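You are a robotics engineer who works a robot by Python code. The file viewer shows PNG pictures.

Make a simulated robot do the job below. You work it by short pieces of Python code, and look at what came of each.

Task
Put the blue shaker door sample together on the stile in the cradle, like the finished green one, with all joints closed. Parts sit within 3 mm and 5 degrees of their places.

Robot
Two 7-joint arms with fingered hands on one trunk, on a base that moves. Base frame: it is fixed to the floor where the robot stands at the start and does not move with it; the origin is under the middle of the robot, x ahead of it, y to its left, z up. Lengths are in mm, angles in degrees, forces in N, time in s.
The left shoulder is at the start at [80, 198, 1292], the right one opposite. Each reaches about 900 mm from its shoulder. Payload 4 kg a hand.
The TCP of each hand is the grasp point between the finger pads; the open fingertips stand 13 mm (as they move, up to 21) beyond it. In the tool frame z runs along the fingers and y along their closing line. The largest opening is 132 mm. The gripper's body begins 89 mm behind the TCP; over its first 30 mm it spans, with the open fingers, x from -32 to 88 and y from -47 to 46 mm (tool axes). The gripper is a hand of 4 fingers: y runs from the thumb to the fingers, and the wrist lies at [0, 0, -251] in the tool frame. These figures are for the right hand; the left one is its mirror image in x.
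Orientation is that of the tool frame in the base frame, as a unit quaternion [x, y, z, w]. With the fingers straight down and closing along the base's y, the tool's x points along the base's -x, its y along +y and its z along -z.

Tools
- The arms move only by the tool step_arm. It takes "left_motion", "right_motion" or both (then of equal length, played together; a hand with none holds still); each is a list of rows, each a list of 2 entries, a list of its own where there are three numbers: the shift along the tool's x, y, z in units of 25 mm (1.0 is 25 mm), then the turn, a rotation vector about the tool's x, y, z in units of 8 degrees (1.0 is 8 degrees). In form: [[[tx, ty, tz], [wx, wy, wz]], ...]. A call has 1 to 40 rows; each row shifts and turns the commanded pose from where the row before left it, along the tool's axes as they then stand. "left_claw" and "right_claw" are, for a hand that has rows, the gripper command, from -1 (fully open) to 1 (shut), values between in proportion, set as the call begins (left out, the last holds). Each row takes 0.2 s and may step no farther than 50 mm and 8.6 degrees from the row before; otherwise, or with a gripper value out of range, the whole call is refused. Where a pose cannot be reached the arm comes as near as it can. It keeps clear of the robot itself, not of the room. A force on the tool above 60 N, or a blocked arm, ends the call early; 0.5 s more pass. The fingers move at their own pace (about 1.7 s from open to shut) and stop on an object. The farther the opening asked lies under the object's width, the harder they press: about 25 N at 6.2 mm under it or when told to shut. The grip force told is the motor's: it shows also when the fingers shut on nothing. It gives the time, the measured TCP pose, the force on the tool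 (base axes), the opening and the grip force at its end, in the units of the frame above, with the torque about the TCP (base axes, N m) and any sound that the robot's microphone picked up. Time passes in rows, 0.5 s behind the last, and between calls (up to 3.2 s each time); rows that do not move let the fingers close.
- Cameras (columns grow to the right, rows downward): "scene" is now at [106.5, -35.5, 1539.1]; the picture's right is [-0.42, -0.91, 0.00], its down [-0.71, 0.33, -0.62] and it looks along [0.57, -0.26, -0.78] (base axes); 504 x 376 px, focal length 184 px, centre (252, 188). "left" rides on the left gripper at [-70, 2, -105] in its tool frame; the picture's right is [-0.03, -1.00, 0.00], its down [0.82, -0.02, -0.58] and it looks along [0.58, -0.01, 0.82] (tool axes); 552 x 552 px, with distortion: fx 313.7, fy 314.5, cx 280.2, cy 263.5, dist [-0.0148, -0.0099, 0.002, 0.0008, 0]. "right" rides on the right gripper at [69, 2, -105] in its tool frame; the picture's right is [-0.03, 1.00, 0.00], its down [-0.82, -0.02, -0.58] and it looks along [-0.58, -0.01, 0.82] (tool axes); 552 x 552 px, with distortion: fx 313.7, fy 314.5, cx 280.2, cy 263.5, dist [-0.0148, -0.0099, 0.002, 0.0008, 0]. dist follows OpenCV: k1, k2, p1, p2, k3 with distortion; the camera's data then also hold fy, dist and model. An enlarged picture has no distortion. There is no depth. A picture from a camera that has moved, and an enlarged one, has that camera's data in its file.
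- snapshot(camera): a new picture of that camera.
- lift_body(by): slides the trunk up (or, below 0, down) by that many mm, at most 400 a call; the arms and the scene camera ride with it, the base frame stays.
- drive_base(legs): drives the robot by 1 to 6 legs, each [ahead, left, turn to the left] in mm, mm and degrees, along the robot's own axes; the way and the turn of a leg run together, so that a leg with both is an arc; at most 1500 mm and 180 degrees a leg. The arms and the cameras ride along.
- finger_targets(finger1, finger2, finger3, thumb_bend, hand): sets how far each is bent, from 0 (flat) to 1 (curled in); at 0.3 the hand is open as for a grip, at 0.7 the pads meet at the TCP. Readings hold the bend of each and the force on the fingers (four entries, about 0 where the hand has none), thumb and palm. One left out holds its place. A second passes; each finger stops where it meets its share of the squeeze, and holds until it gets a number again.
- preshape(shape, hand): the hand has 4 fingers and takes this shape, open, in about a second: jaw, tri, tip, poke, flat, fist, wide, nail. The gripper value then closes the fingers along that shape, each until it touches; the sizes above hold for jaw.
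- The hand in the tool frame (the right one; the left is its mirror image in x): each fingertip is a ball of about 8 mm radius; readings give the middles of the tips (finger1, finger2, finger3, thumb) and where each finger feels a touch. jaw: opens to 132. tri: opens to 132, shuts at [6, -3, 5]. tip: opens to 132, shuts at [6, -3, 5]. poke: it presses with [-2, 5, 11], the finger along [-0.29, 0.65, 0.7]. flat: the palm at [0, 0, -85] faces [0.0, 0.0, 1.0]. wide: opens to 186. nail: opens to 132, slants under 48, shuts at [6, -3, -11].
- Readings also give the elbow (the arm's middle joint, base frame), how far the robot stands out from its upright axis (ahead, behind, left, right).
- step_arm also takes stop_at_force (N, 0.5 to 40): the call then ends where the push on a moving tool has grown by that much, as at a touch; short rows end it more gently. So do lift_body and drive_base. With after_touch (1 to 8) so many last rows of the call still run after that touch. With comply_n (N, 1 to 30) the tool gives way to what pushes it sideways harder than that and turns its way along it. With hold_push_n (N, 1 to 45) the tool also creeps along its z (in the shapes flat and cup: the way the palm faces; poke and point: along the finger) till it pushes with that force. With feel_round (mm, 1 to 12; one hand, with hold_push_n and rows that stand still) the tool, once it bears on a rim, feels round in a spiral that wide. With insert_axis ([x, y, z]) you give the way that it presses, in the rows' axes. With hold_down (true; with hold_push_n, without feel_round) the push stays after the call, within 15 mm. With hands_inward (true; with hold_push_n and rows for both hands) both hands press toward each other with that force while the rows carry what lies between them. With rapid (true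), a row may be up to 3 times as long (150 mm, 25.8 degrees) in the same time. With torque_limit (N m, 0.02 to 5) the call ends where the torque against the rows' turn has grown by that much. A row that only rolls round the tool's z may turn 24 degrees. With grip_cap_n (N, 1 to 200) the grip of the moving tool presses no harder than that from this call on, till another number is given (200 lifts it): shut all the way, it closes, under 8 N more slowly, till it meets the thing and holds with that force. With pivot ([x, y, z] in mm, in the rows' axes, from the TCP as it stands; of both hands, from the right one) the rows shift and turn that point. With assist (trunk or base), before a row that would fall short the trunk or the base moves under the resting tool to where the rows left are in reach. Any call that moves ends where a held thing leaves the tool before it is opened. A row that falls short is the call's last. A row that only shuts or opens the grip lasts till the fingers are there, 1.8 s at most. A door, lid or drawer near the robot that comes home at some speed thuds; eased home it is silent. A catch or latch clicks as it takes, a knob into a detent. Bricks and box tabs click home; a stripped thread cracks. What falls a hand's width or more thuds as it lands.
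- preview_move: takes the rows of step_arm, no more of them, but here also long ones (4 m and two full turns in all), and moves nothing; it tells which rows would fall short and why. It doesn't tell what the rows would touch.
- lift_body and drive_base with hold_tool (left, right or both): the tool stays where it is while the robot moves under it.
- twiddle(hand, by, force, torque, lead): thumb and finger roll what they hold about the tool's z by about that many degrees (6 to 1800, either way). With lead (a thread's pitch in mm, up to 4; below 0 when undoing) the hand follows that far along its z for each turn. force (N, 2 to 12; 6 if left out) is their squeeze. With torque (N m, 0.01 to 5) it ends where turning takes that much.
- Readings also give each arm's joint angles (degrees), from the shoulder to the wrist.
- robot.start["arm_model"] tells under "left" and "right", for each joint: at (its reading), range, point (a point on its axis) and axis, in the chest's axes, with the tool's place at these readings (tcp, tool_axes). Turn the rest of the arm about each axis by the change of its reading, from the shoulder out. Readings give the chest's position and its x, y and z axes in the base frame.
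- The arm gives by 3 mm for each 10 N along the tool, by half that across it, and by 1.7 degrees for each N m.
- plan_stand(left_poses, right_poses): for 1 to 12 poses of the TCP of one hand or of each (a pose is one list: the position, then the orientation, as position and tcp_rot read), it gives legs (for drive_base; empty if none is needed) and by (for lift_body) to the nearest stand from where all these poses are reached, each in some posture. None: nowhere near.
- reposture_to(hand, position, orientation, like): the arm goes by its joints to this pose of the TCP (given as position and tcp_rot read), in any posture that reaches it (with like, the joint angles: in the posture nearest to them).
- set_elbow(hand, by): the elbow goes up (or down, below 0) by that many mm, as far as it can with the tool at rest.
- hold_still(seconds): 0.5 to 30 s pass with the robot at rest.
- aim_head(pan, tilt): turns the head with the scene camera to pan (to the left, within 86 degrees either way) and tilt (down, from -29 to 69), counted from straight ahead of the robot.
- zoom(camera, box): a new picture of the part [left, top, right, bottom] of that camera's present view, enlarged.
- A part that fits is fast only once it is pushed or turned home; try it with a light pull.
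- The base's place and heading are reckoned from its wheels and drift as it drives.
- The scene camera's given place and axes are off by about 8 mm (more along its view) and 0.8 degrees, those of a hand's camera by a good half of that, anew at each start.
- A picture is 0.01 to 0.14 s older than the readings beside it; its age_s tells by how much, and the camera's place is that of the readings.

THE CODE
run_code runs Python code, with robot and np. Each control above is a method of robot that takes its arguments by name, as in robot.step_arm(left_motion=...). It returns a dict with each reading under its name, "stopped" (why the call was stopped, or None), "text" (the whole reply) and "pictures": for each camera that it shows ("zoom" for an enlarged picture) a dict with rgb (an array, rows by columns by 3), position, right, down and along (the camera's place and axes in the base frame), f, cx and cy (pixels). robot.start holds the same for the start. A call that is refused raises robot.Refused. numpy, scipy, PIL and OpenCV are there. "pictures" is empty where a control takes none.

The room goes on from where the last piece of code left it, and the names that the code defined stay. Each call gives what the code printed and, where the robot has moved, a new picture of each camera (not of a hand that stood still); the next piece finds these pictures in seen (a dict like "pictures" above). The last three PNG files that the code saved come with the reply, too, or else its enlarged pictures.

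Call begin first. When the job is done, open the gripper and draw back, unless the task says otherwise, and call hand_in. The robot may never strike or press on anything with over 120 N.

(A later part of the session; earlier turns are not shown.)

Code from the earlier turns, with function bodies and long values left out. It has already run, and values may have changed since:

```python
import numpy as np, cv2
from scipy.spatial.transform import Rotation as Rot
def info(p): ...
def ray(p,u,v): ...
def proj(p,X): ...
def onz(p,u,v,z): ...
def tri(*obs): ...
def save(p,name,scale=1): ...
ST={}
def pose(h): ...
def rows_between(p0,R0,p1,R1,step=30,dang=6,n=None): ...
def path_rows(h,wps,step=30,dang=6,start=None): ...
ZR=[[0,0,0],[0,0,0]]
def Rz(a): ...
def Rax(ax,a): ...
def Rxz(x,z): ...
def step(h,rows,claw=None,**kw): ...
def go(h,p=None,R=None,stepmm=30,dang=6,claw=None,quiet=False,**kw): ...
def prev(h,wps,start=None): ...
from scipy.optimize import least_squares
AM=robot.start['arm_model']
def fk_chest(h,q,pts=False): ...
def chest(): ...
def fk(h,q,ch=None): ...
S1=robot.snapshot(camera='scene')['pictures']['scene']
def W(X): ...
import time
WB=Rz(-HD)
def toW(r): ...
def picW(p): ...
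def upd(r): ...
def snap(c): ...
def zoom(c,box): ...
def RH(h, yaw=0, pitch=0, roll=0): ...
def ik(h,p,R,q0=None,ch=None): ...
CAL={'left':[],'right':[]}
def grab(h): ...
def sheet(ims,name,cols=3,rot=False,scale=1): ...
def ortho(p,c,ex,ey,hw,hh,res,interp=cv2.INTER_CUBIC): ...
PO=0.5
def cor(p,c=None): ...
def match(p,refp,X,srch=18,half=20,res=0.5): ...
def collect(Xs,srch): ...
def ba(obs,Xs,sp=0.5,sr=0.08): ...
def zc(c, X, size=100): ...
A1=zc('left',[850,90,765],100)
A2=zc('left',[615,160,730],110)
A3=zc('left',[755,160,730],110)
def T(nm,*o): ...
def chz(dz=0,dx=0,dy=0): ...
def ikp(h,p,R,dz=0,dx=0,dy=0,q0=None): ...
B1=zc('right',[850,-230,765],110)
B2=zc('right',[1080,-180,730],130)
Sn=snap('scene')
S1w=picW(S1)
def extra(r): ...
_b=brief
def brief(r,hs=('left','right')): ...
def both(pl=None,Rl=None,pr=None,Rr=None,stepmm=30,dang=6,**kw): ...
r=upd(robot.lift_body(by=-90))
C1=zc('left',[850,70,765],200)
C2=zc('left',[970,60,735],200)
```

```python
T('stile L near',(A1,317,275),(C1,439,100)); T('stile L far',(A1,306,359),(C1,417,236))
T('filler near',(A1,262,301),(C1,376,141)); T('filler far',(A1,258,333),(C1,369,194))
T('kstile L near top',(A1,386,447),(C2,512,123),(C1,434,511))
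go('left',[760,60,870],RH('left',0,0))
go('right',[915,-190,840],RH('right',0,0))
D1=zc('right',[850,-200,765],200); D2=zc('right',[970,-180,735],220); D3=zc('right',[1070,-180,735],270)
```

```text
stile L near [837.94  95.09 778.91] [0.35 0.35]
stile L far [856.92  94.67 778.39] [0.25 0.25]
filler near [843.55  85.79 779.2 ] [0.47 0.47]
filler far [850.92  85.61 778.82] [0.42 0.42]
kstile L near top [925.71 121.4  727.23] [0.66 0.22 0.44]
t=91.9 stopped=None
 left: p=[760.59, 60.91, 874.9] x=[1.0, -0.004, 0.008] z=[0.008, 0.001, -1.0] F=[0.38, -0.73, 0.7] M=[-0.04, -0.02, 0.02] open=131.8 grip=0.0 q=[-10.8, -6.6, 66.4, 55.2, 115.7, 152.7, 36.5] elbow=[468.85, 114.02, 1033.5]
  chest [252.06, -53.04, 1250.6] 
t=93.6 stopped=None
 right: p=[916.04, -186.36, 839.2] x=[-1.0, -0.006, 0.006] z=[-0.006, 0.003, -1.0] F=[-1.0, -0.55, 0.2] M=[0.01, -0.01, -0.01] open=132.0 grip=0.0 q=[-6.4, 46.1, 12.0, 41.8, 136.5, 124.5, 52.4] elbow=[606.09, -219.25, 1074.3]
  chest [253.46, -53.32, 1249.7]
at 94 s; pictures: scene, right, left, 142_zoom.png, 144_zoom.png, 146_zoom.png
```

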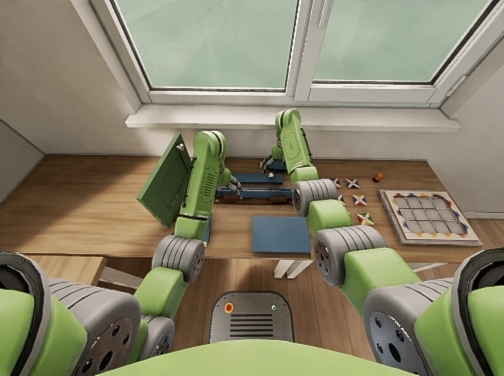

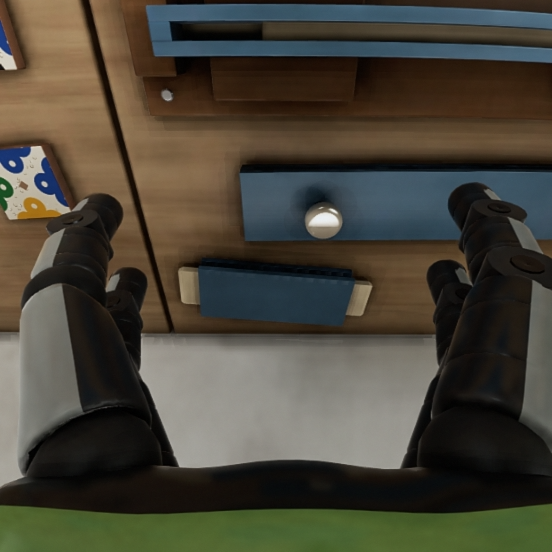

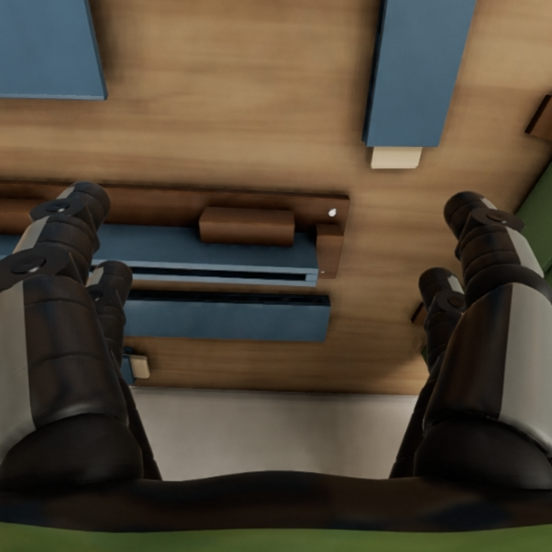

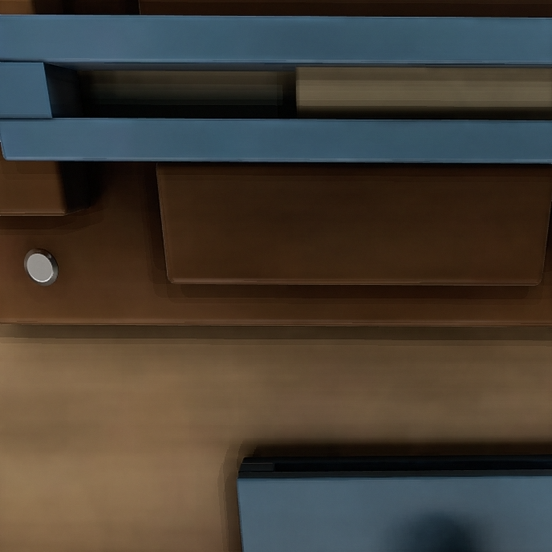

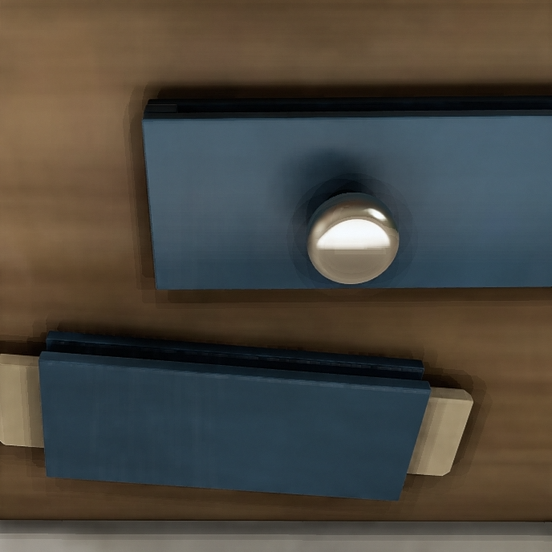

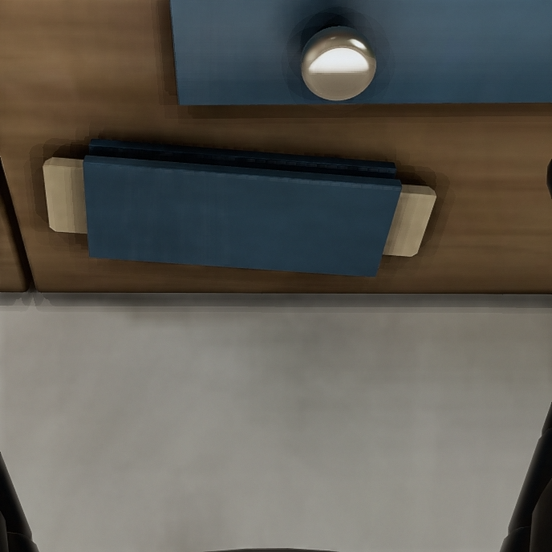

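```python
T('filler R near',(B1,257,259),(D1,44,63)); T('filler R far',(B1,255,292),(D1,52,118)); T('stile R far',(B1,199,316),(D1,5,159))
T('kstile R near top',(B1,302,410),(D1,238,478),(D2,143,119)); T('kstile R far top',(B2,173,69),(D2,156,290),(D3,178,105))
T('kstile R near bottom',(B1,294,355),(D2,149,99))
T('far rail near-left top',(B2,473,156),(D3,401,185)); T('far rail far-left top',(B2,425,264),(D3,376,277)); T('far rail near-right top',(B2,21,131),(D3,84,162)); T('far rail far-right top',(B2,5,239),(D3,89,258))
T('far rail near-left bot',(B2,457,109),(D3,394,162))
T('knob top',(B2,415,72),(D2,353,250))
for nm,p,u,v,z in [('mortise L inner',C1,137,128,769),('mortise R inner',D1,296,68,769),('desk back',D3,270,293,709),('kst L far',C2,479,304,727.5)]: print(nm,onz(p,u,v,z))
print('rail L', onz(A2,65,287,728),onz(A2,404,288,728),onz(A3,125,275,728),onz(A3,410,274,728))
print('tenon', onz(A2,118,174,721.7),onz(A2,351,175,721.7),onz(A2,128,153,721),onz(A2,343,155,721),onz(A3,150,341,721.7),onz(A3,338,341,721.7),onz(A3,154,352,721),onz(A3,328,352,721))
for i in range(3):
    r=upd(robot.hold_still(seconds=0.5)); print(r['left_position'],r['right_position'])
E1=zc('left',[755,160,728],130); E2=zc('left',[725,-50,735],130); E3=zc('left',[850,70,778],110)
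```

```text
filler R near [ 834.41 -235.36  779.25] [0.03 0.03]
filler R far [ 841.55 -235.57  779.33] [0.14 0.14]
stile R far [ 846.97 -244.92  778.97] [0.18 0.18]
kstile R near top [ 920.26 -218.03  728.07] [0.03 0.06 0.09]
kstile R far top [ 976.68 -218.91  729.33] [0.95 0.48 0.5 ]
kstile R near bottom [ 920.1  -218.01  710.35] [0.13 0.13]
far rail near-left top [1021.25 -123.88  727.92] [0.28 0.28]
far rail far-left top [1078.66 -129.88  728.38] [0.33 0.33]
far rail near-right top [1005.61 -262.91  727.52] [0.17 0.17]
far rail far-right top [1062.25 -269.84  727.81] [0.85 0.85]
far rail near-left bot [1021.7  -123.67  709.97] [0.24 0.24]
knob top [ 951.52 -158.2   751.89] [0.27 0.27]
mortise L inner [842.63  45.62 769.  ]
mortise R inner [ 835.52 -195.32  769.  ]
desk back [1110.48 -182.47  709.  ]
kst L far [982.37 121.1  727.5 ]
rail L [616.24 126.13 728.  ] [614.55 183.03 728.  ] [755.97 130.5  728.  ] [754.14 187.05 728.  ]
tenon [599.16 134.08 721.7 ] [598.03 172.96 721.7 ] [596.09 135.45 721.  ] [595.19 171.27 721.  ] [772.64 139.   721.7 ] [771.54 177.89 721.7 ] [775.38 140.34 721.  ] [774.36 176.53 721.  ]
[761.18, 61.46, 873.3] [916.07, -186.46, 839.3]
[760.98, 61.41, 873.4] [915.87, -186.51, 839.5]
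[760.98, 61.41, 873.5] [915.87, -186.51, 839.5]
at 95 s; pictures: scene, 152_zoom.png, 154_zoom.png, 156_zoom.png
```

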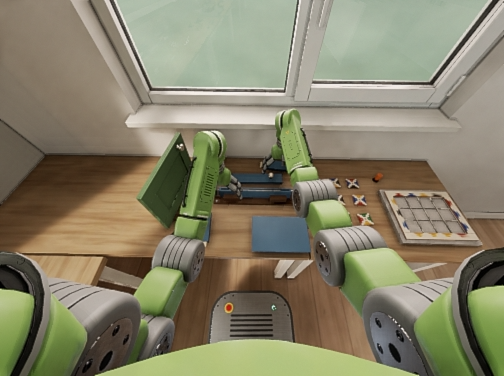

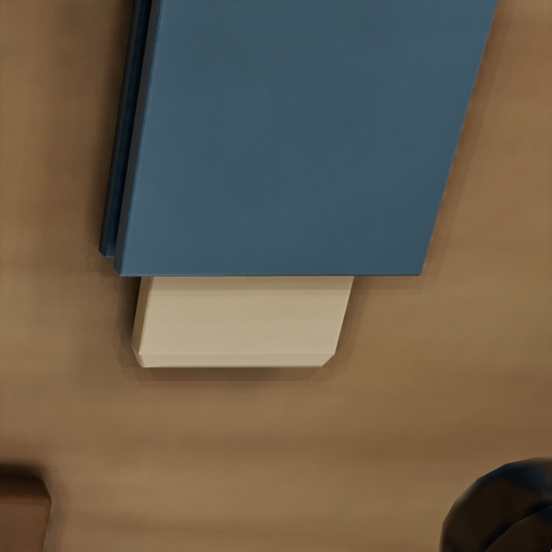

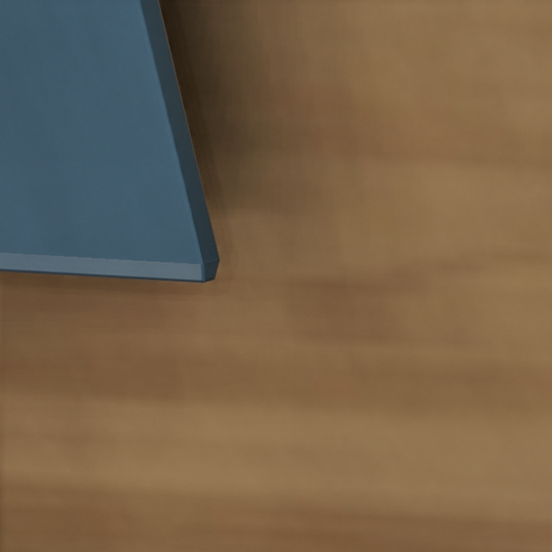

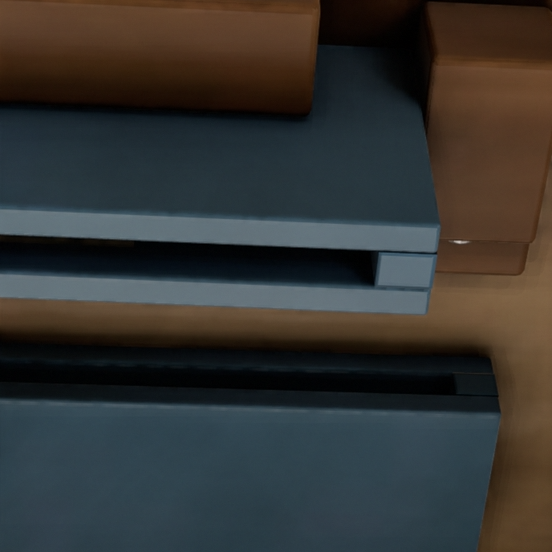

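```python
def settle(h,p=None,R=None,tol=0.6,n=3,atol=0.3,**kw):
    for i in range(n):
        r=upd(robot.hold_still(seconds=0.5)); p0,R0=pose(h)
        pp=p0 if p is None else np.array(p,float); RR=R0 if R is None else R
        e=np.linalg.norm(pp-p0); a=np.degrees(Rot.from_matrix(R0.T@RR).magnitude())
        if e<tol and a<atol: break
        r=step(h,rows_between(p0,R0,pp,RR,10,3)+[ZR],**kw)
        if r['stopped']: break
    return r
ikp('left',[650,30,775],RH('left',-90,45)); ikp('right',[800,-250,900],RH('right',0,40))
prev('left',[([680,40,850],RH('left',-90,20)),([650,30,775],RH('left',-90,45))])
prev('right',[([800,-250,900],RH('right',0,40))])
```

```text
left [650, 30, 775] dz 0 err 16.6 q [ 10.   6. -12. 113. 164. 148. -56.] elbow [368. 151. 913.] wrist [666. 203. 966.]
right [800, -250, 900] dz 0 err 0.0 q [ -0.  -8.  21. 116. 145. 108.  55.] elbow [ 379. -250.  928.] wrist [ 638. -250. 1093.]
left hand would fall short: row 7 (row 7: joint 5 at its end (1 is at the shoulder); short by 25.0 mm and 8.0 degrees; another posture of the arm reaches the last pose; with assist the robot looks for a place from which the rows are in reach)
left fingertips at the last pose, as now bent (base frame): [[569.0, -96.0, 759.0], [563.0, -120.0, 784.0], [707.0, -154.0, 784.0], [713.0, -129.0, 759.0]]
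every row is in reach
right fingertips at the last pose, as now bent (base frame): [[727.0, -355.0, 885.0], [754.0, -361.0, 908.0], [720.0, -505.0, 908.0], [693.0, -499.0, 885.0]]
at 95 s; pictures: scene
```

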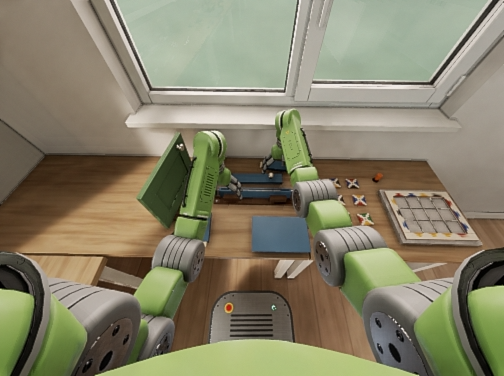

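```python
def RS(h,yaw=0,pitch=0,roll=0,spin=0): return RH(h,yaw,pitch,roll)@Rz(spin)
rng=np.random.default_rng(0)
def ikc(h,p,R,q0,ch=None,w=0.004):
    rg=np.array(AM[h]['range']); mid=rg.mean(1); half=(rg[:,1]-rg[:,0])/2
    def f(q):
        pp,RR,_=fk(h,q,ch); return np.r_[pp-p,np.degrees(Rot.from_matrix(RR@R.T).as_rotvec())*3,((q-mid)/half)**4*1.0]
    s=least_squares(f,np.clip(q0,rg[:,0]+.1,rg[:,1]-.1),bounds=(rg[:,0],rg[:,1]),max_nfev=80)
    return s.x,np.linalg.norm(s.fun[:6])
def allik(h,p,R,dz=0,dx=0,dy=0,n=10,show=True):
    p=np.array(p,float); ch=chz(dz,dx,dy); out=[]
    for j5 in(-120,-40,40,120):
        for j6 in(-100,100):
            for j7 in (-100,100):
                q,e=ikc(h,p,R,np.array([0,10,35,70,j5,j6,j7]),ch)
                if e<2 and not any(np.abs(q-o).max()<12 for o in out): out.append(q)
    if show:
        print(h,p,'dz',dz)
        for q in out: P=fk(h,q,ch)[2]; print('    ',q.round(0),'j3',P[2].round(0),'elbow',P[3].round(0),'wrist',P[5].round(0))
    return out
t0=time.time()
allik('left',[685,157,730],RS('left',0,0,0,180)); allik('left',[760,110,880],RS('left',0,45,0,180)); allik('left',[834,66,850],RS('left',0,90,0,180)); allik('left',[834,66,850],RS('left',0,90,0,0))
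allik('left',[650,30,775],RH('left',-90,45)); allik('left',[560,30,775],RH('left',-60,45)); print(time.time()-t0)
```

```text
left [685. 157. 730.] dz 0
     [   2.  -30.   69.   56.   38. -115.  126.] j3 [ 246.  142. 1106.] elbow [378. 146. 996.] wrist [685. 157. 981.]
     [   2.  -25.   57.   66.  138.  121. -134.] j3 [ 259.  142. 1099.] elbow [378. 146. 975.] wrist [685. 157. 981.]
left [760. 110. 880.] dz 0
     [ -8. -29.  34. 114.  20. -89. 123.] j3 [ 250.  156. 1104.] elbow [301. 149. 940.] wrist [ 582.  110. 1058.]
     [  -8.  -23.   25.  120.  147.   92. -110.] j3 [ 266.  154. 1096.] elbow [306. 148. 929.] wrist [ 582.  110. 1058.]
left [834.  66. 850.] dz 0
     [ -17.  -35.   49.   63. -121.  -26. -134.] j3 [ 238.  174. 1114.] elbow [308. 152. 958.] wrist [583.  66. 850.]
     [-17. -17.  10.  91.  65.  21.  15.] j3 [ 284.  160. 1090.] elbow [297. 155. 919.] wrist [583.  66. 850.]
left [834.  66. 850.] dz 0
     [ -17.  -15.    6.   93. -103.  -21.   24.] j3 [ 289.  158. 1089.] elbow [297. 155. 917.] wrist [583.  66. 850.]
     [ -17.  -42.   66.   47.   35.   30. -138.] j3 [ 224.  178. 1126.] elbow [320. 148. 986.] wrist [583.  66. 850.]
left [650.  30. 775.] dz 0
     [  11.  -20.   34.   85.   94. -132. -133.] j3 [ 275.  134. 1093.] elbow [349. 148. 939.] wrist [650. 208. 953.]
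left [560.  30. 775.] dz 0
     [  16.  -61.   44.  105. -164.   94.  -19.] j3 [ 190.  106. 1168.] elbow [178. 102. 997.] wrist [471. 184. 953.]
     [  16.  -40.   10.  126.   75. -101. -135.] j3 [ 227.  116. 1122.] elbow [175. 102. 959.] wrist [471. 184. 953.]
38.92026209831238
at 95 s; pictures: none, as the robot has not moved
```

```python
both([680,20,850],RH('left',0,0),[800,-330,900],RH('right',0,35))
F1=cor(snap('right'))
r=upd(robot.lift_body(by=170)); brief(r)
F2=cor(snap('right')); sheet([F1,F2],'a.png',2)
```

```text
t=97.6 stopped=None
 left: p=[679.89, 19.33, 850.7] x=[1.0, 0.004, 0.001] z=[0.001, 0.006, -1.0] F=[0.29, 0.07, 0.1] M=[0.01, 0.0, -0.01] open=131.8 grip=0.0 q=[-19.8, -24.1, 69.6, 68.5, 116.8, 151.2, 47.2] elbow=[400.86, 118.19, 1011.4]
 right: p=[798.64, -330.44, 901.2] x=[-0.821, -0.001, -0.571] z=[0.571, -0.0, -0.821] F=[-0.02, 0.1, -0.4] M=[-0.0, 0.01, -0.02] open=132.0 grip=0.0 q=[13.5, -6.9, 28.1, 107.2, 149.2, 115.7, 40.7] elbow=[402.43, -267.5, 944.4]
  chest [250.77, -53.24, 1256.3] 
t=100.1 stopped=None
 left: p=[679.72, 17.85, 1020.0] x=[1.0, 0.004, -0.001] z=[-0.001, 0.006, -1.0] F=[0.0, 0.0, -0.4] M=[0.04, 0.02, -0.03] open=131.8 grip=0.1 q=[-19.7, -24.4, 70.4, 68.1, 116.6, 151.3, 47.0] elbow=[402.04, 117.13, 1182.8]
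 right: p=[800.52, -331.43, 1070.6] x=[-0.821, -0.001, -0.571] z=[0.571, -0.0, -0.821] F=[0.9, 0.11, 0.4] M=[-0.0, 0.02, 0.0] open=132.0 grip=0.1 q=[13.6, -7.1, 29.0, 106.8, 149.1, 116.1, 40.4] elbow=[401.34, -267.65, 1116.8]
  chest [251.21, -53.34, 1425.0]
at 100 s; pictures: scene, right, left, a.png
```

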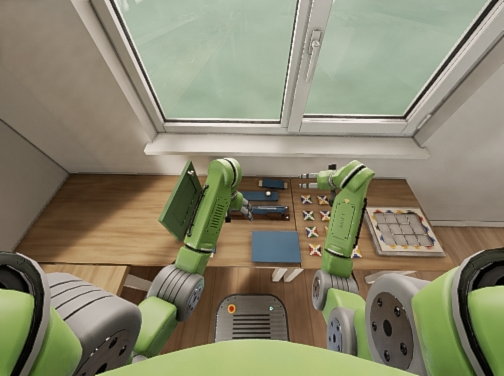

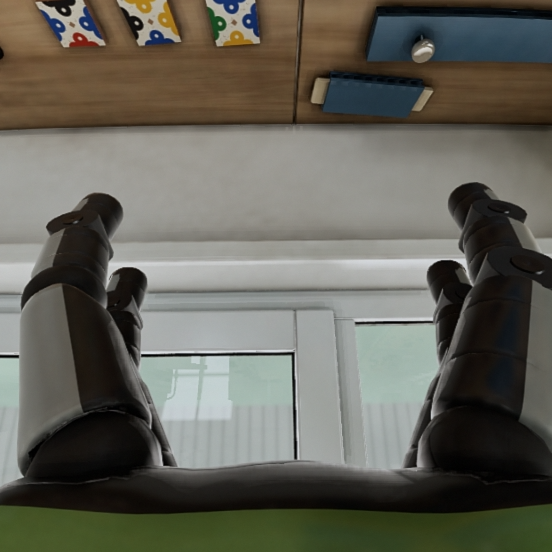

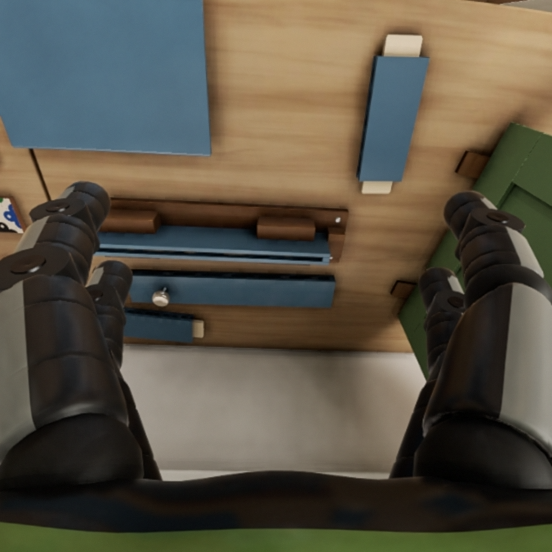

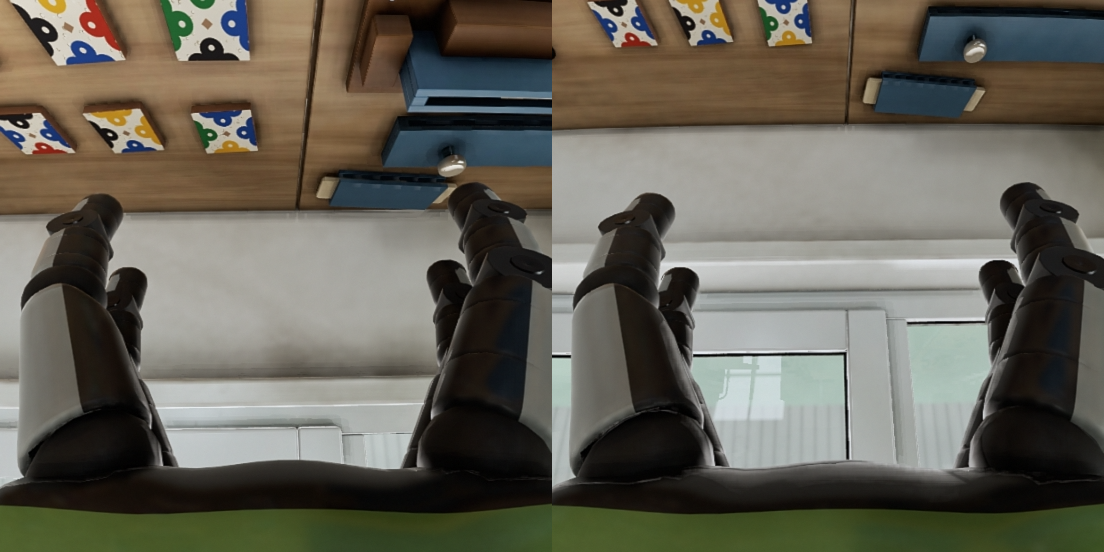

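```python
T('sill bottom',(F1,280,379),(F2,280,241)); T('sill top',(F1,280,405),(F2,280,261)); T('desk back',(F1,297,211),(F2,295,124))
def repost(h,p,R,like=None):
    kw=dict(hand=h,position=(WB.T@np.array(p,float)).tolist(),orientation=Rot.from_matrix(WB.T@R).as_quat().tolist())
    if like is not None: kw['like']=[float(x) for x in like]
    r=upd(robot.reposture_to(**kw)); brief(r,(h,)); return r
q,e=ikc('left',np.array([640,0,960.]),RH('left',0,20),np.array([-20,-20,50,70,40,-110,-40])); print(q,e)
try: repost('left',[640,0,960],RH('left',0,20),q)
except robot.Refused as ex: print('refused',ex)
```

```text
sill bottom [1055.16 -339.76  951.42] [0.03 0.03]
sill top [1057.81 -340.23  978.53] [0. 0.]
desk back [1098.36 -311.57  713.73] [0.35 0.35]
[ -32.67  -29.86   35.87  105.81   28.1  -116.32  -20.8 ] 0.0011864491550227921
t=106.0 stopped=None
 left: p=[638.32, 0.46, 961.6] x=[0.939, -0.0, 0.343] z=[0.343, 0.0, -0.939] F=[0.1, -1.31, -0.1] M=[-0.01, 0.03, 0.0] open=131.8 grip=0.1 q=[-32.8, -33.1, 41.5, 103.5, 28.0, -116.4, -20.6] elbow=[305.04, 160.58, 1119.2]
  chest [251.52, -53.37, 1418.4]
at 106 s; pictures: scene, left
```

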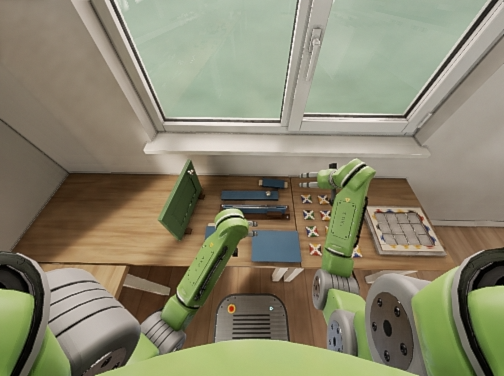

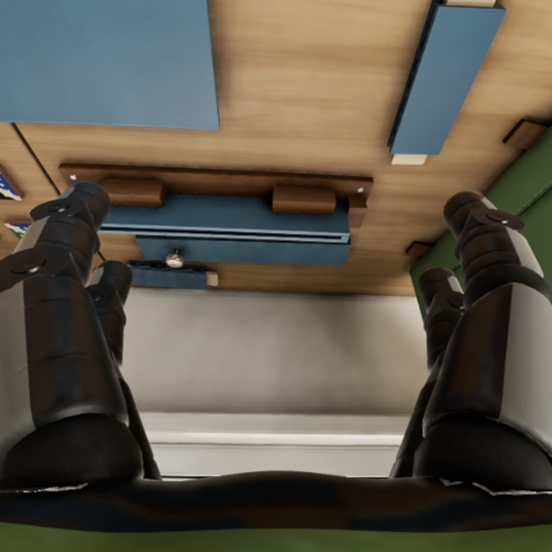

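```python
r=upd(robot.lift_body(by=-110)); brief(r)
wp=[([650,10,830],RH('left',-60,35)),([650,20,790],RH('left',-90,42))]
prev('left',wp)
q,e=ikc('left',np.array([650,20,790.]),RH('left',-90,42),np.array([11,-20,34,85,94,-132,-133])); print(q,e,fk('left',q)[2])
```

```text
t=107.8 stopped=None
 left: p=[640.25, -0.32, 850.6] x=[0.939, 0.002, 0.345] z=[0.345, 0.003, -0.939] F=[0.57, 0.65, -1.5] M=[0.01, -0.01, 0.04] open=131.8 grip=0.1 q=[-32.8, -32.9, 41.4, 103.4, 28.0, -116.5, -20.6] elbow=[305.41, 161.18, 1005.7]
 right: p=[799.54, -331.66, 961.2] x=[-0.82, -0.001, -0.572] z=[0.572, -0.0, -0.82] F=[-0.71, -0.48, -0.1] M=[-0.02, 0.01, -0.02] open=132.0 grip=0.0 q=[13.6, -8.4, 32.3, 105.3, 148.8, 116.6, 40.2] elbow=[402.66, -268.88, 1003.5]
  chest [249.85, -53.66, 1308.1] 
every row is in reach
left fingertips at the last pose, as now bent (base frame): [[567.0, -103.0, 774.0], [561.0, -129.0, 798.0], [705.0, -163.0, 798.0], [711.0, -137.0, 773.0]]
[   7.98   -7.24    7.92   96.53   86.45 -125.34 -136.87] 0.0021186226279852217 [[ 328.78  144.28 1408.27]
 [ 328.89  144.25 1308.17]
 [ 307.93  141.34 1141.6 ]
 [ 345.6   146.53  974.14]
 [ 446.08  160.26  950.7 ]
 [ 649.97  188.2   976.72]
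 [ 650.03  141.34  924.72]]
at 108 s; pictures: scene, right, left
```

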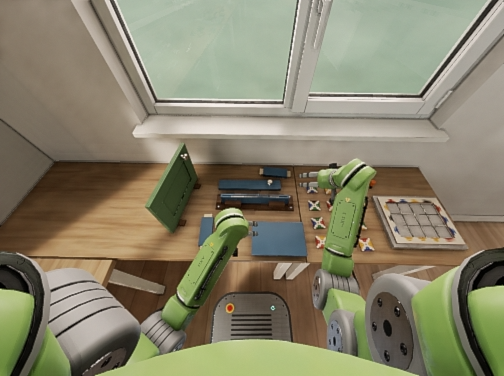

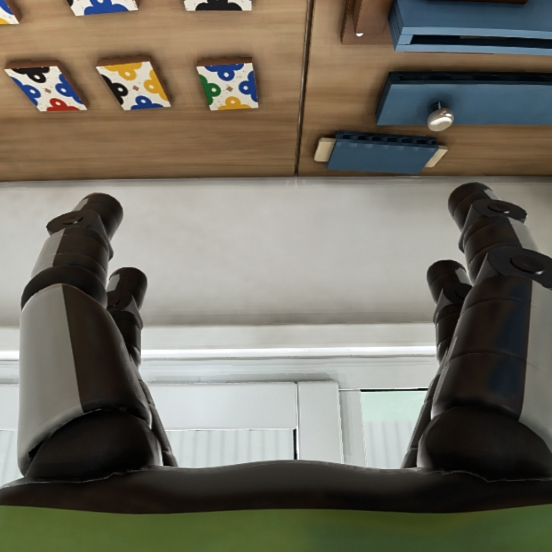

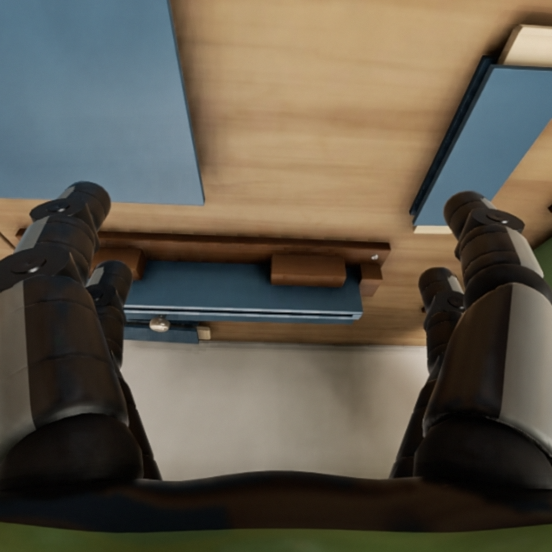

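```python
r=step('left',path_rows('left',wp,25,5),stop_at_force=None) if False else step('left',path_rows('left',wp,25,5)); brief(r,('left',))
r=upd(robot.hold_still(seconds=0.5))
G1=zc('left',[650,-50,725],270); G0=cor(snap('left'))
```

```text
t=112.2 stopped=None
 left: p=[648.65, 19.75, 789.6] x=[-0.004, -0.742, 0.67] z=[-0.003, -0.67, -0.742] F=[0.72, -0.86, 0.5] M=[-0.01, 0.01, 0.03] open=131.8 grip=0.2 q=[8.2, -16.3, 25.3, 85.8, 84.9, -122.8, -140.3] elbow=[343.78, 147.54, 989.2]
  chest [250.45, -53.62, 1308.6]
at 113 s; pictures: scene, left, 174_zoom.png
```

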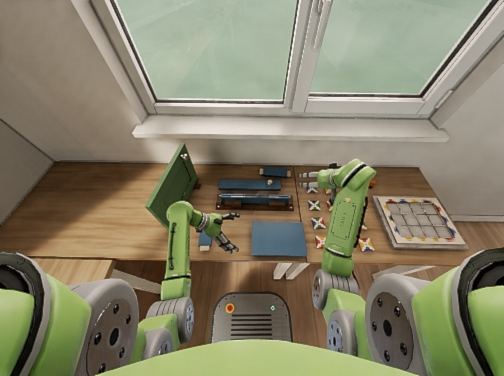

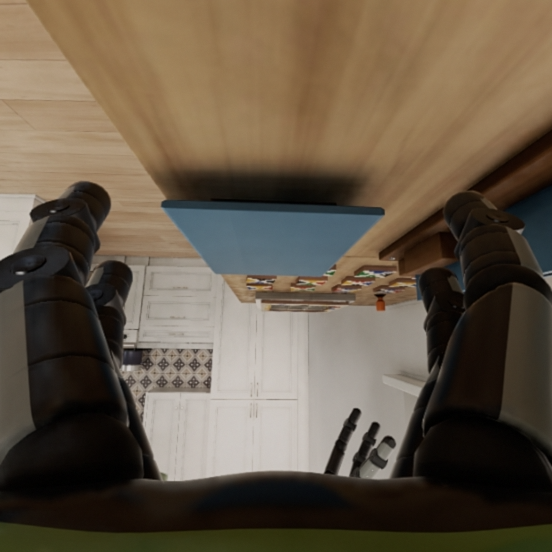

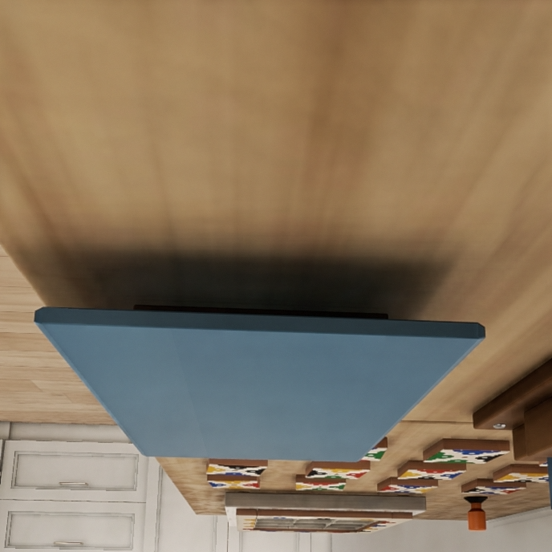

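```python
go('left',[640,10,762],RH('left',-90,46),stepmm=10); r=upd(robot.hold_still(seconds=0.5))
G2=zc('left',[650,-50,725],300); G3=zc('left',[720,-50,730],95);  G4=zc('left',[575,-50,730],95)
```

```text
t=114.0 stopped=None
 left: p=[640.62, 9.84, 760.3] x=[0.003, -0.697, 0.717] z=[-0.005, -0.717, -0.697] F=[-0.22, -0.36, -0.3] M=[-0.03, -0.01, 0.02] open=131.8 grip=0.0 q=[8.5, -14.6, 20.7, 81.9, 84.4, -116.7, -148.1] elbow=[339.44, 143.74, 981.5]
  chest [250.06, -53.71, 1308.6]
at 114 s; pictures: scene, left, 180_zoom.png, 182_zoom.png, 184_zoom.png
```

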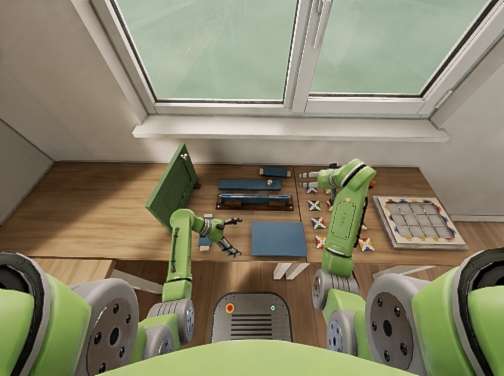

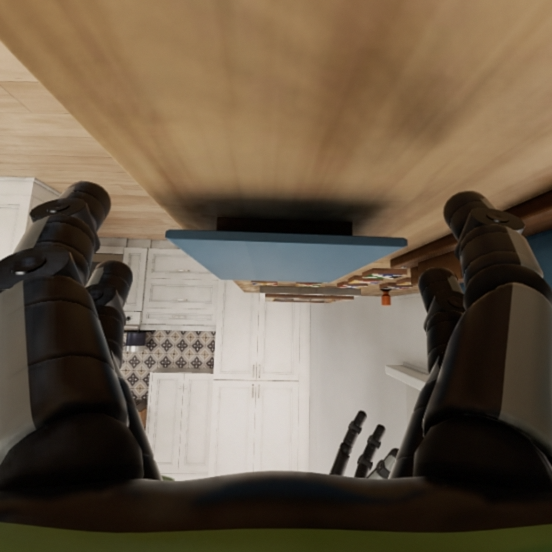

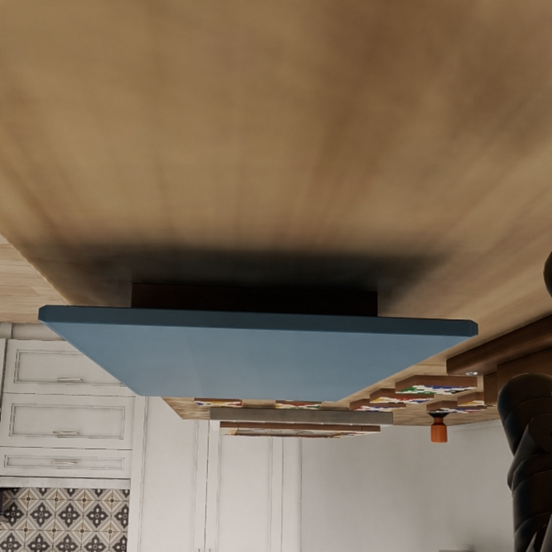

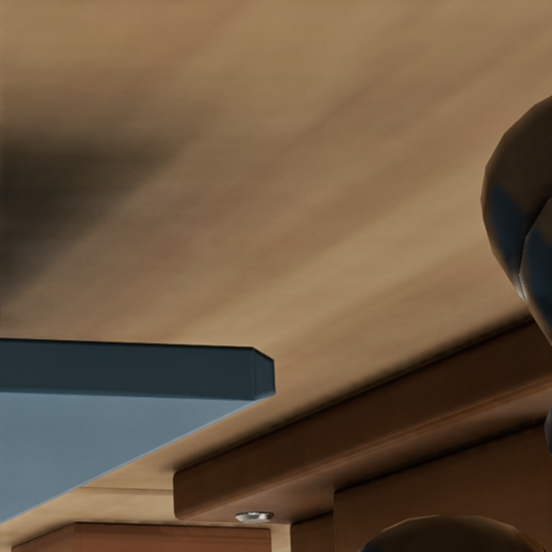

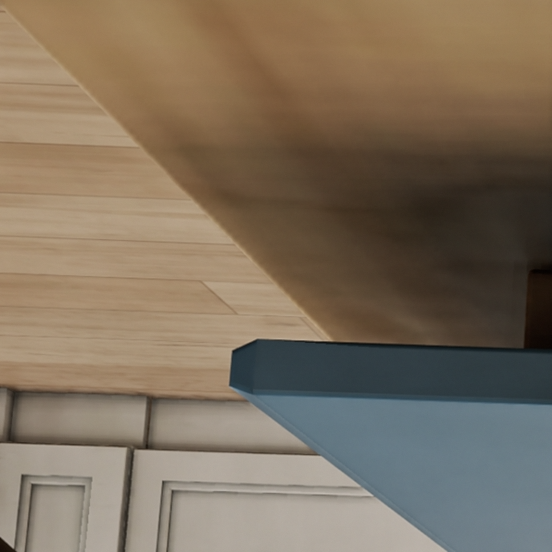

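```python
a=T('panel farL top (bevel start)',(E2,202,264),(G3,251,400)); b=T('panel farL bottom',(E2,219,262),(G3,254,347))
print(onz(G4,254,395,a[2]), onz(G4,230,386,a[2]-1), onz(G3,275,393,a[2]-1), onz(E2,204,282,a[2]-1),onz(E2,0,271,a[2]-1))
print('block',onz(G2,132,283,709.5),onz(G2,378,291,709.5),onz(G1,135,305,709.5),onz(G1,387,314,709.5))
print('edge',onz(G4,5,8,709.5),onz(G4,330,338,709.5))
Rc=[cor(p) for p in CAL['right']]; Lc=[cor(p) for p in CAL['left']]
print('panel',[onz(Rc[0],u,v,a[2]) for u,v in[(338,24),(327,178),(519,178)]])
print('panel',[onz(Lc[0],u,v,a[2]) for u,v in[(120,21),(146,177)]])
```

```text
panel farL top (bevel start) [721.45 -60.35 741.06] [0.3 0.3]
panel farL bottom [721.95 -60.37 734.91] [0.22 0.22]
[570.77 -57.12 741.06] [567.96 -57.38 740.06] [724.19 -61.06 740.06] [724.61 -61.21 740.06] [723.76 -95.65 740.06]
block [ 589.36 -110.14  709.5 ] [ 700.83 -111.38  709.5 ] [ 590.29 -108.01  709.5 ] [ 699.35 -110.68  709.5 ]
edge [553.13 -29.55 709.5 ] [ 549.83 -150.28  709.5 ]
panel [array([ 562.82, -295.61,  741.06]), array([ 715.98, -298.48,  741.06]), array([722.03, -59.52, 741.06])]
panel [array([570.27, -53.7 , 741.06]), array([722.78, -60.36, 741.06])]
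at 114 s; pictures: none, as the robot has not moved
```

```python
go('left',[660,30,850],RH('left',-90,10))
go('right',[680,-350,930],RH('right',0,20))
q,e=ikc('right',np.array([660,-350,920.]),RH('right',0,20),np.array([10,-20,50,70,40,-110,-40])); print(q,e)
try: repost('right',[660,-350,920],RH('right',0,20),q)
except robot.Refused as ex: print('refused',ex)
prev('right',[([660,-190,830],RH('right',90,40))])
```

```text
t=116.0 stopped=None
 left: p=[660.29, 30.52, 850.6] x=[-0.001, -0.984, 0.176] z=[0.008, -0.176, -0.984] F=[0.29, -0.34, -0.5] M=[0.01, -0.01, 0.01] open=131.8 grip=0.0 q=[-11.8, -20.1, 42.6, 91.1, 67.2, -143.7, -107.3] elbow=[371.31, 136.27, 1009.7]
  chest [251.46, -54.82, 1308.3] 
t=117.6 stopped=None
 right: p=[679.71, -349.4, 928.7] x=[-0.939, 0.001, -0.344] z=[0.344, 0.008, -0.939] F=[-0.98, -0.64, -0.4] M=[0.02, 0.01, -0.02] open=132.0 grip=0.1 q=[20.5, -24.4, 43.0, 109.2, 134.1, 139.6, 19.5] elbow=[345.34, -255.92, 1009.3]
  chest [251.05, -54.41, 1308.3] 
[  21.66  -38.09   56.89  102.43   53.47 -128.4   -63.04] 0.0024350477797198053
t=124.3 stopped=None
 right: p=[658.94, -350.2, 920.8] x=[-0.939, 0.002, -0.343] z=[0.343, 0.002, -0.939] F=[-0.02, 0.51, 0.6] M=[0.02, 0.03, -0.01] open=132.1 grip=0.0 q=[21.9, -39.6, 59.5, 101.6, 54.0, -128.8, -62.8] elbow=[312.31, -243.59, 1025.3]
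  chest [249.61, -53.51, 1303.6] 
every row is in reach
right fingertips at the last pose, as now bent (base frame): [[525.0, -330.0, 813.0], [531.0, -304.0, 836.0], [675.0, -337.0, 836.0], [669.0, -364.0, 813.0]]
at 124 s; pictures: scene, right, left
```

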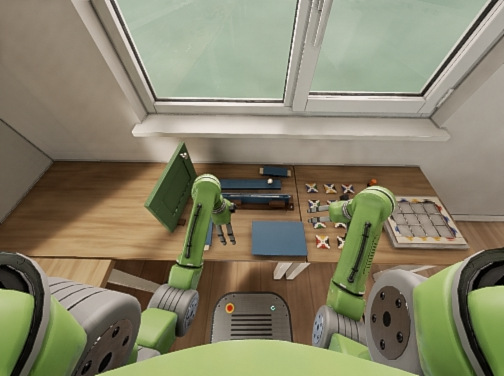

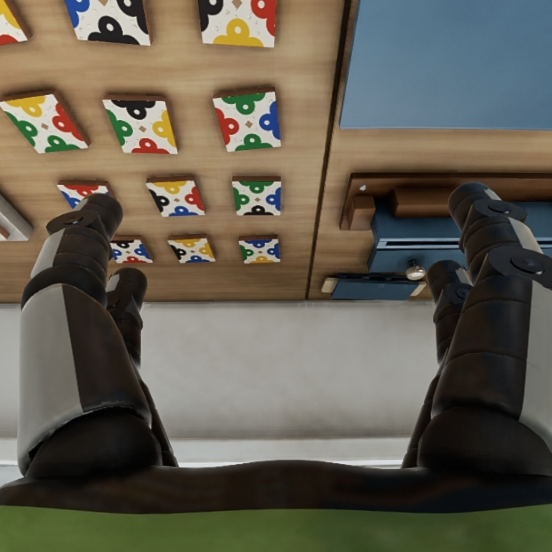

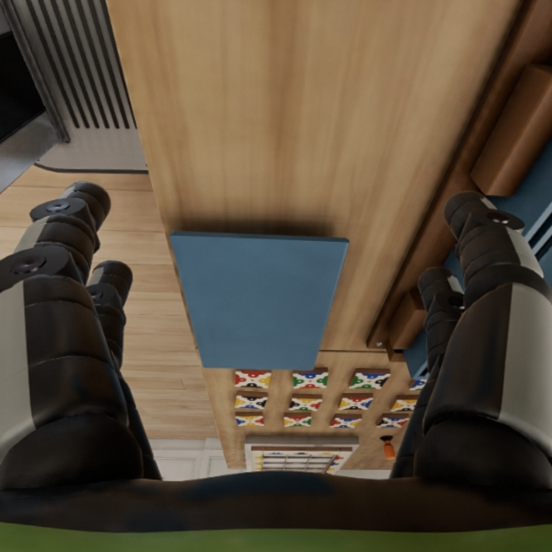

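```python
go('right',[660,-190,840],RH('right',90,50))
go('left',[660,30,820],RH('left',-90,0))
def claw(h,c,n=1,**kw):
    r=upd(robot.step_arm(**{h+'_motion':[ZR]*n,h+'_claw':c},**kw)); print(h,'claw',round(c,2),'open',r[h+'_opening'],'grip',r[h+'_grasp_force'],'tips',r[h+'_fingertips'],'ff',r[h+'_finger forces'],r['stopped'],extra(r)); return r
def co(w): return 1-w/66.
ims=[]
for w in(80,57,19,6):
    claw('left',co(w)); upd(robot.hold_still(seconds=0.5)); p,R=pose('left')
    z=zc('right',p+R@np.array([0,0,-50]),220)
    im=ortho(z,p+R@np.array([18,0,-45]),R[:,1],R[:,2],75,75,0.25).copy()
    for k in range(-7,8):
        c=int((75+10*k)*4); cv2.line(im,(c,0),(c,8 if k else 600),(255,0,0),1)
    for zz in range(-120,31,10):
        c=int((75+zz+45)*4); cv2.line(im,(0,c),(600 if zz in(0,-50) else 8,c),(255,0,0),1)
    ims.append(im)
sheet(ims,'a.png',2)
```

```text
t=127.9 stopped=None
 right: p=[660.83, -189.97, 838.9] x=[-0.0, -0.643, -0.766] z=[-0.005, 0.766, -0.643] F=[-1.12, -0.47, -0.9] M=[0.01, 0.02, -0.02] open=132.1 grip=0.0 q=[21.3, -18.2, 42.5, 71.8, 105.9, -143.5, -132.9] elbow=[373.73, -269.55, 1002.5]
  chest [251.89, -53.18, 1302.6] 
t=128.6 stopped=None
 left: p=[659.01, 28.98, 820.3] x=[0.001, -1.0, 0.002] z=[-0.007, -0.002, -1.0] F=[0.07, -0.29, 0.0] M=[0.0, 0.03, 0.01] open=131.8 grip=0.0 q=[-18.9, -18.2, 42.2, 85.5, 55.4, -141.7, -105.7] elbow=[374.87, 128.18, 1006.3]
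  chest [251.67, -53.54, 1302.6] 
left claw -0.21 open 81.2 grip 0.0 tips [[-17.9, 47.9, 5.4], [17.8, 48.1, 5.1], [17.9, -48.4, 5.7], [-18.1, -49.2, 6.3]] ff [0.0, 0.1, 0.0, 0.0, 0.1, 0.0] None 
left claw 0.14 open 57.1 grip 0.1 tips [[-18.4, 36.1, 5.0], [18.3, 36.8, 5.7], [18.1, -35.8, 5.7], [-17.4, -36.6, 5.1]] ff [0.1, 0.0, 0.0, 0.1, 0.0, 0.0] None 
left claw 0.71 open 18.5 grip 0.0 tips [[-17.6, 16.4, 4.8], [18.2, 16.4, 4.3], [18.2, -15.9, 4.8], [-18.1, -17.1, 4.3]] ff [0.0, 0.0, 0.0, 0.0, 0.1, 0.0] None 
left claw 0.91 open 5.0 grip 0.2 tips [[-17.3, 10.3, 5.2], [18.3, 11.2, 5.2], [18.0, -10.8, 4.7], [-17.9, -10.2, 5.9]] ff [0.1, 0.0, 0.1, 0.0, 0.1, 0.0] None
at 137 s; pictures: scene, right, left, a.png
```

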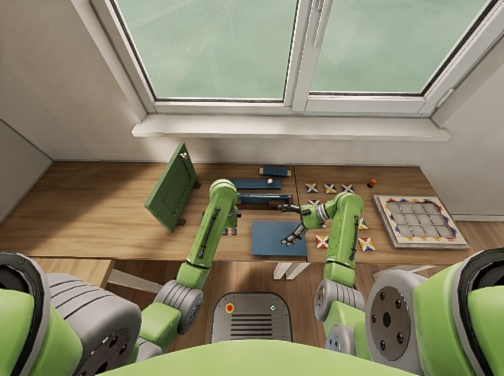

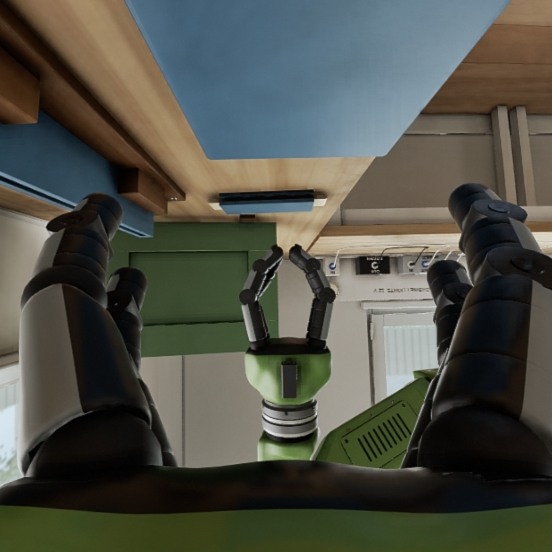

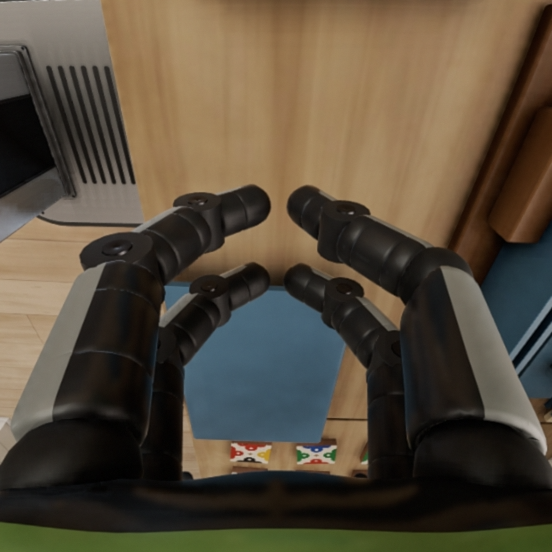

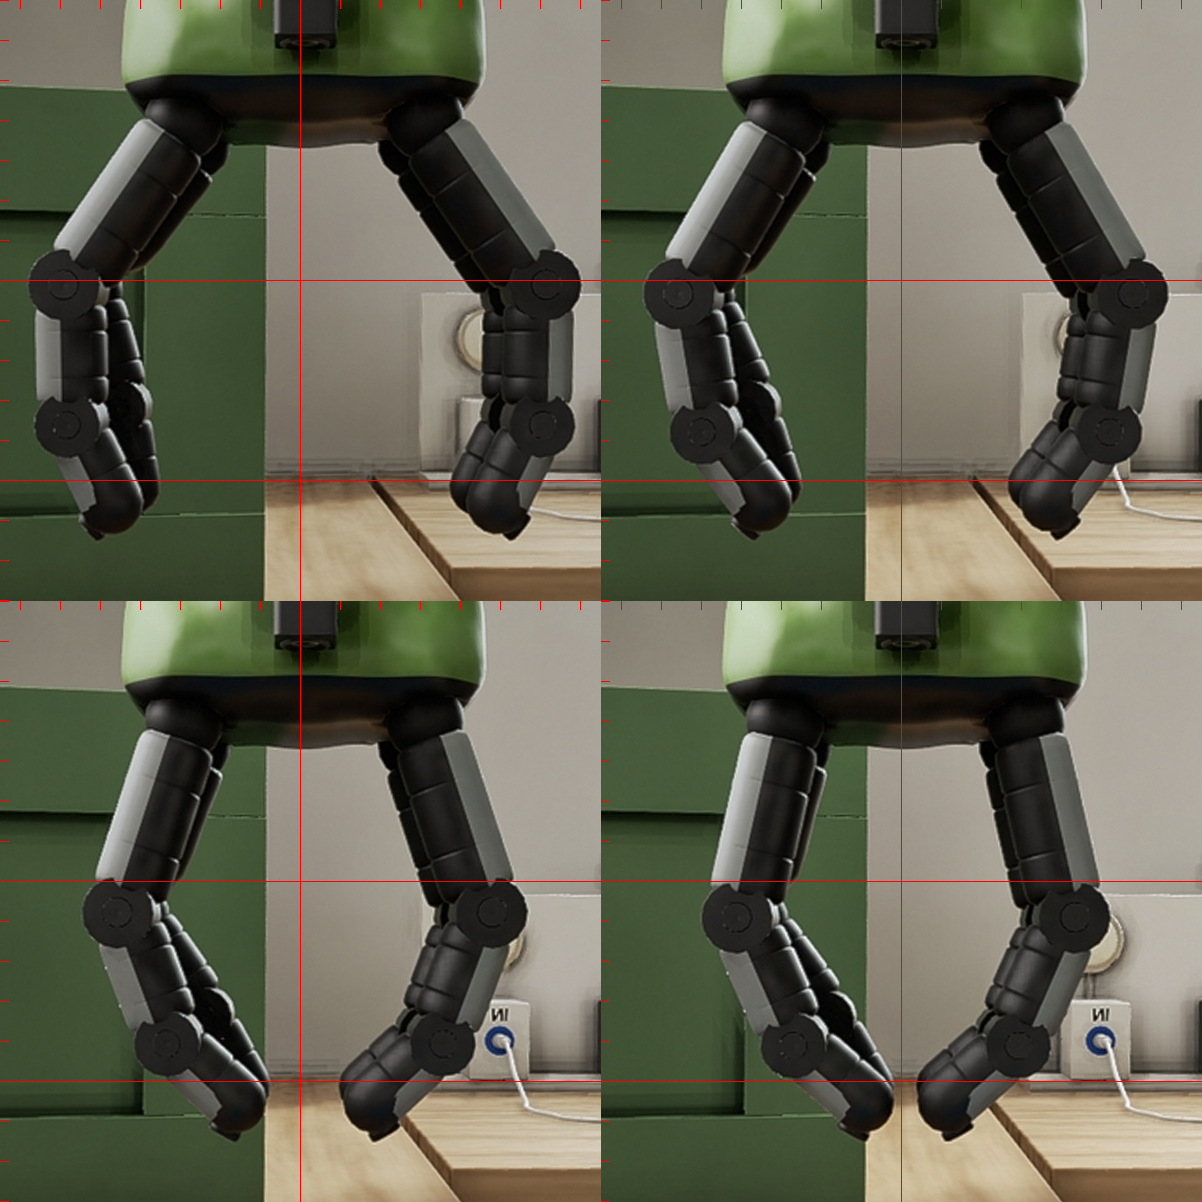

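```python
claw('left',co(78))
RLp=RH('left',1.72,0); pL=np.array([685.2,156.7,0])
wp=[([670,100,820],RH('left',-40,0)),([685.2,156.7,770],RLp)]
r=prev('left',wp)
if 'every row' in r['text']:
    r=step('left',path_rows('left',wp,25,6)); r=settle('left',[685.2,156.7,770],RLp); brief(r,('left',))
H1=zc('left',[720,157,728],400); H2=zc('right',[685,157,740],150)
def draw(p,segs,name=None,col=(255,0,0),im=None):
    im=np.array(p['rgb'],np.uint8).copy() if im is None else im
    for a,b in segs:
        uv=proj(p,np.linspace(a,b,12)); cv2.polylines(im,[np.round((uv-PO)*16).astype(np.int32)],False,col,1,cv2.LINE_AA,4)
    if name: save(im,name)
    return im
def box(c,R,half):
    S=[]; 
    for i in range(3):
        j,k=[m for m in range(3) if m!=i]
        for sj in(-1,1):
            for sk in(-1,1):
                o=np.array(c,float)+sj*half[j]*R[:,j]+sk*half[k]*R[:,k]; S.append((o-half[i]*R[:,i],o+half[i]*R[:,i]))
    return S
# rail frame: x along its length, y across its width, z through its thickness
def railsegs(c,R): return box(c,R,(70,28.5,9.5))+box(c,R,(90,19.5,3.3))
sg=railsegs([685.2,156.7,719],Rz(1.72))
sheet([draw(H1,sg),draw(H2,sg)],'a.png',2,rot=True)
```

```text
left claw -0.18 open 76.6 grip 0.0 tips [[-17.7, 46.2, 4.0], [18.2, 45.7, 5.0], [18.2, -46.1, 5.1], [-18.2, -46.5, 5.4]] ff [0.0, 0.1, 0.0, 0.0, 0.0, 0.1] None 
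every row is in reach
left fingertips at the last pose, as now bent (base frame): [[677.0, -47.0, 765.0], [712.0, -54.0, 765.0], [731.0, 38.0, 765.0], [696.0, 45.0, 765.0]]
t=144.8 stopped=None
 left: p=[688.65, 157.45, 770.2] x=[0.999, 0.034, 0.002] z=[0.002, 0.0, -1.0] F=[0.09, -0.8, 0.6] M=[-0.01, -0.02, 0.02] open=77.0 grip=0.0 q=[2.4, -19.1, 44.9, 73.5, 42.7, -123.1, -47.6] elbow=[382.53, 144.89, 1013.2]
  chest [251.6, -52.84, 1302.6]
at 145 s; pictures: scene, left, a.png
```

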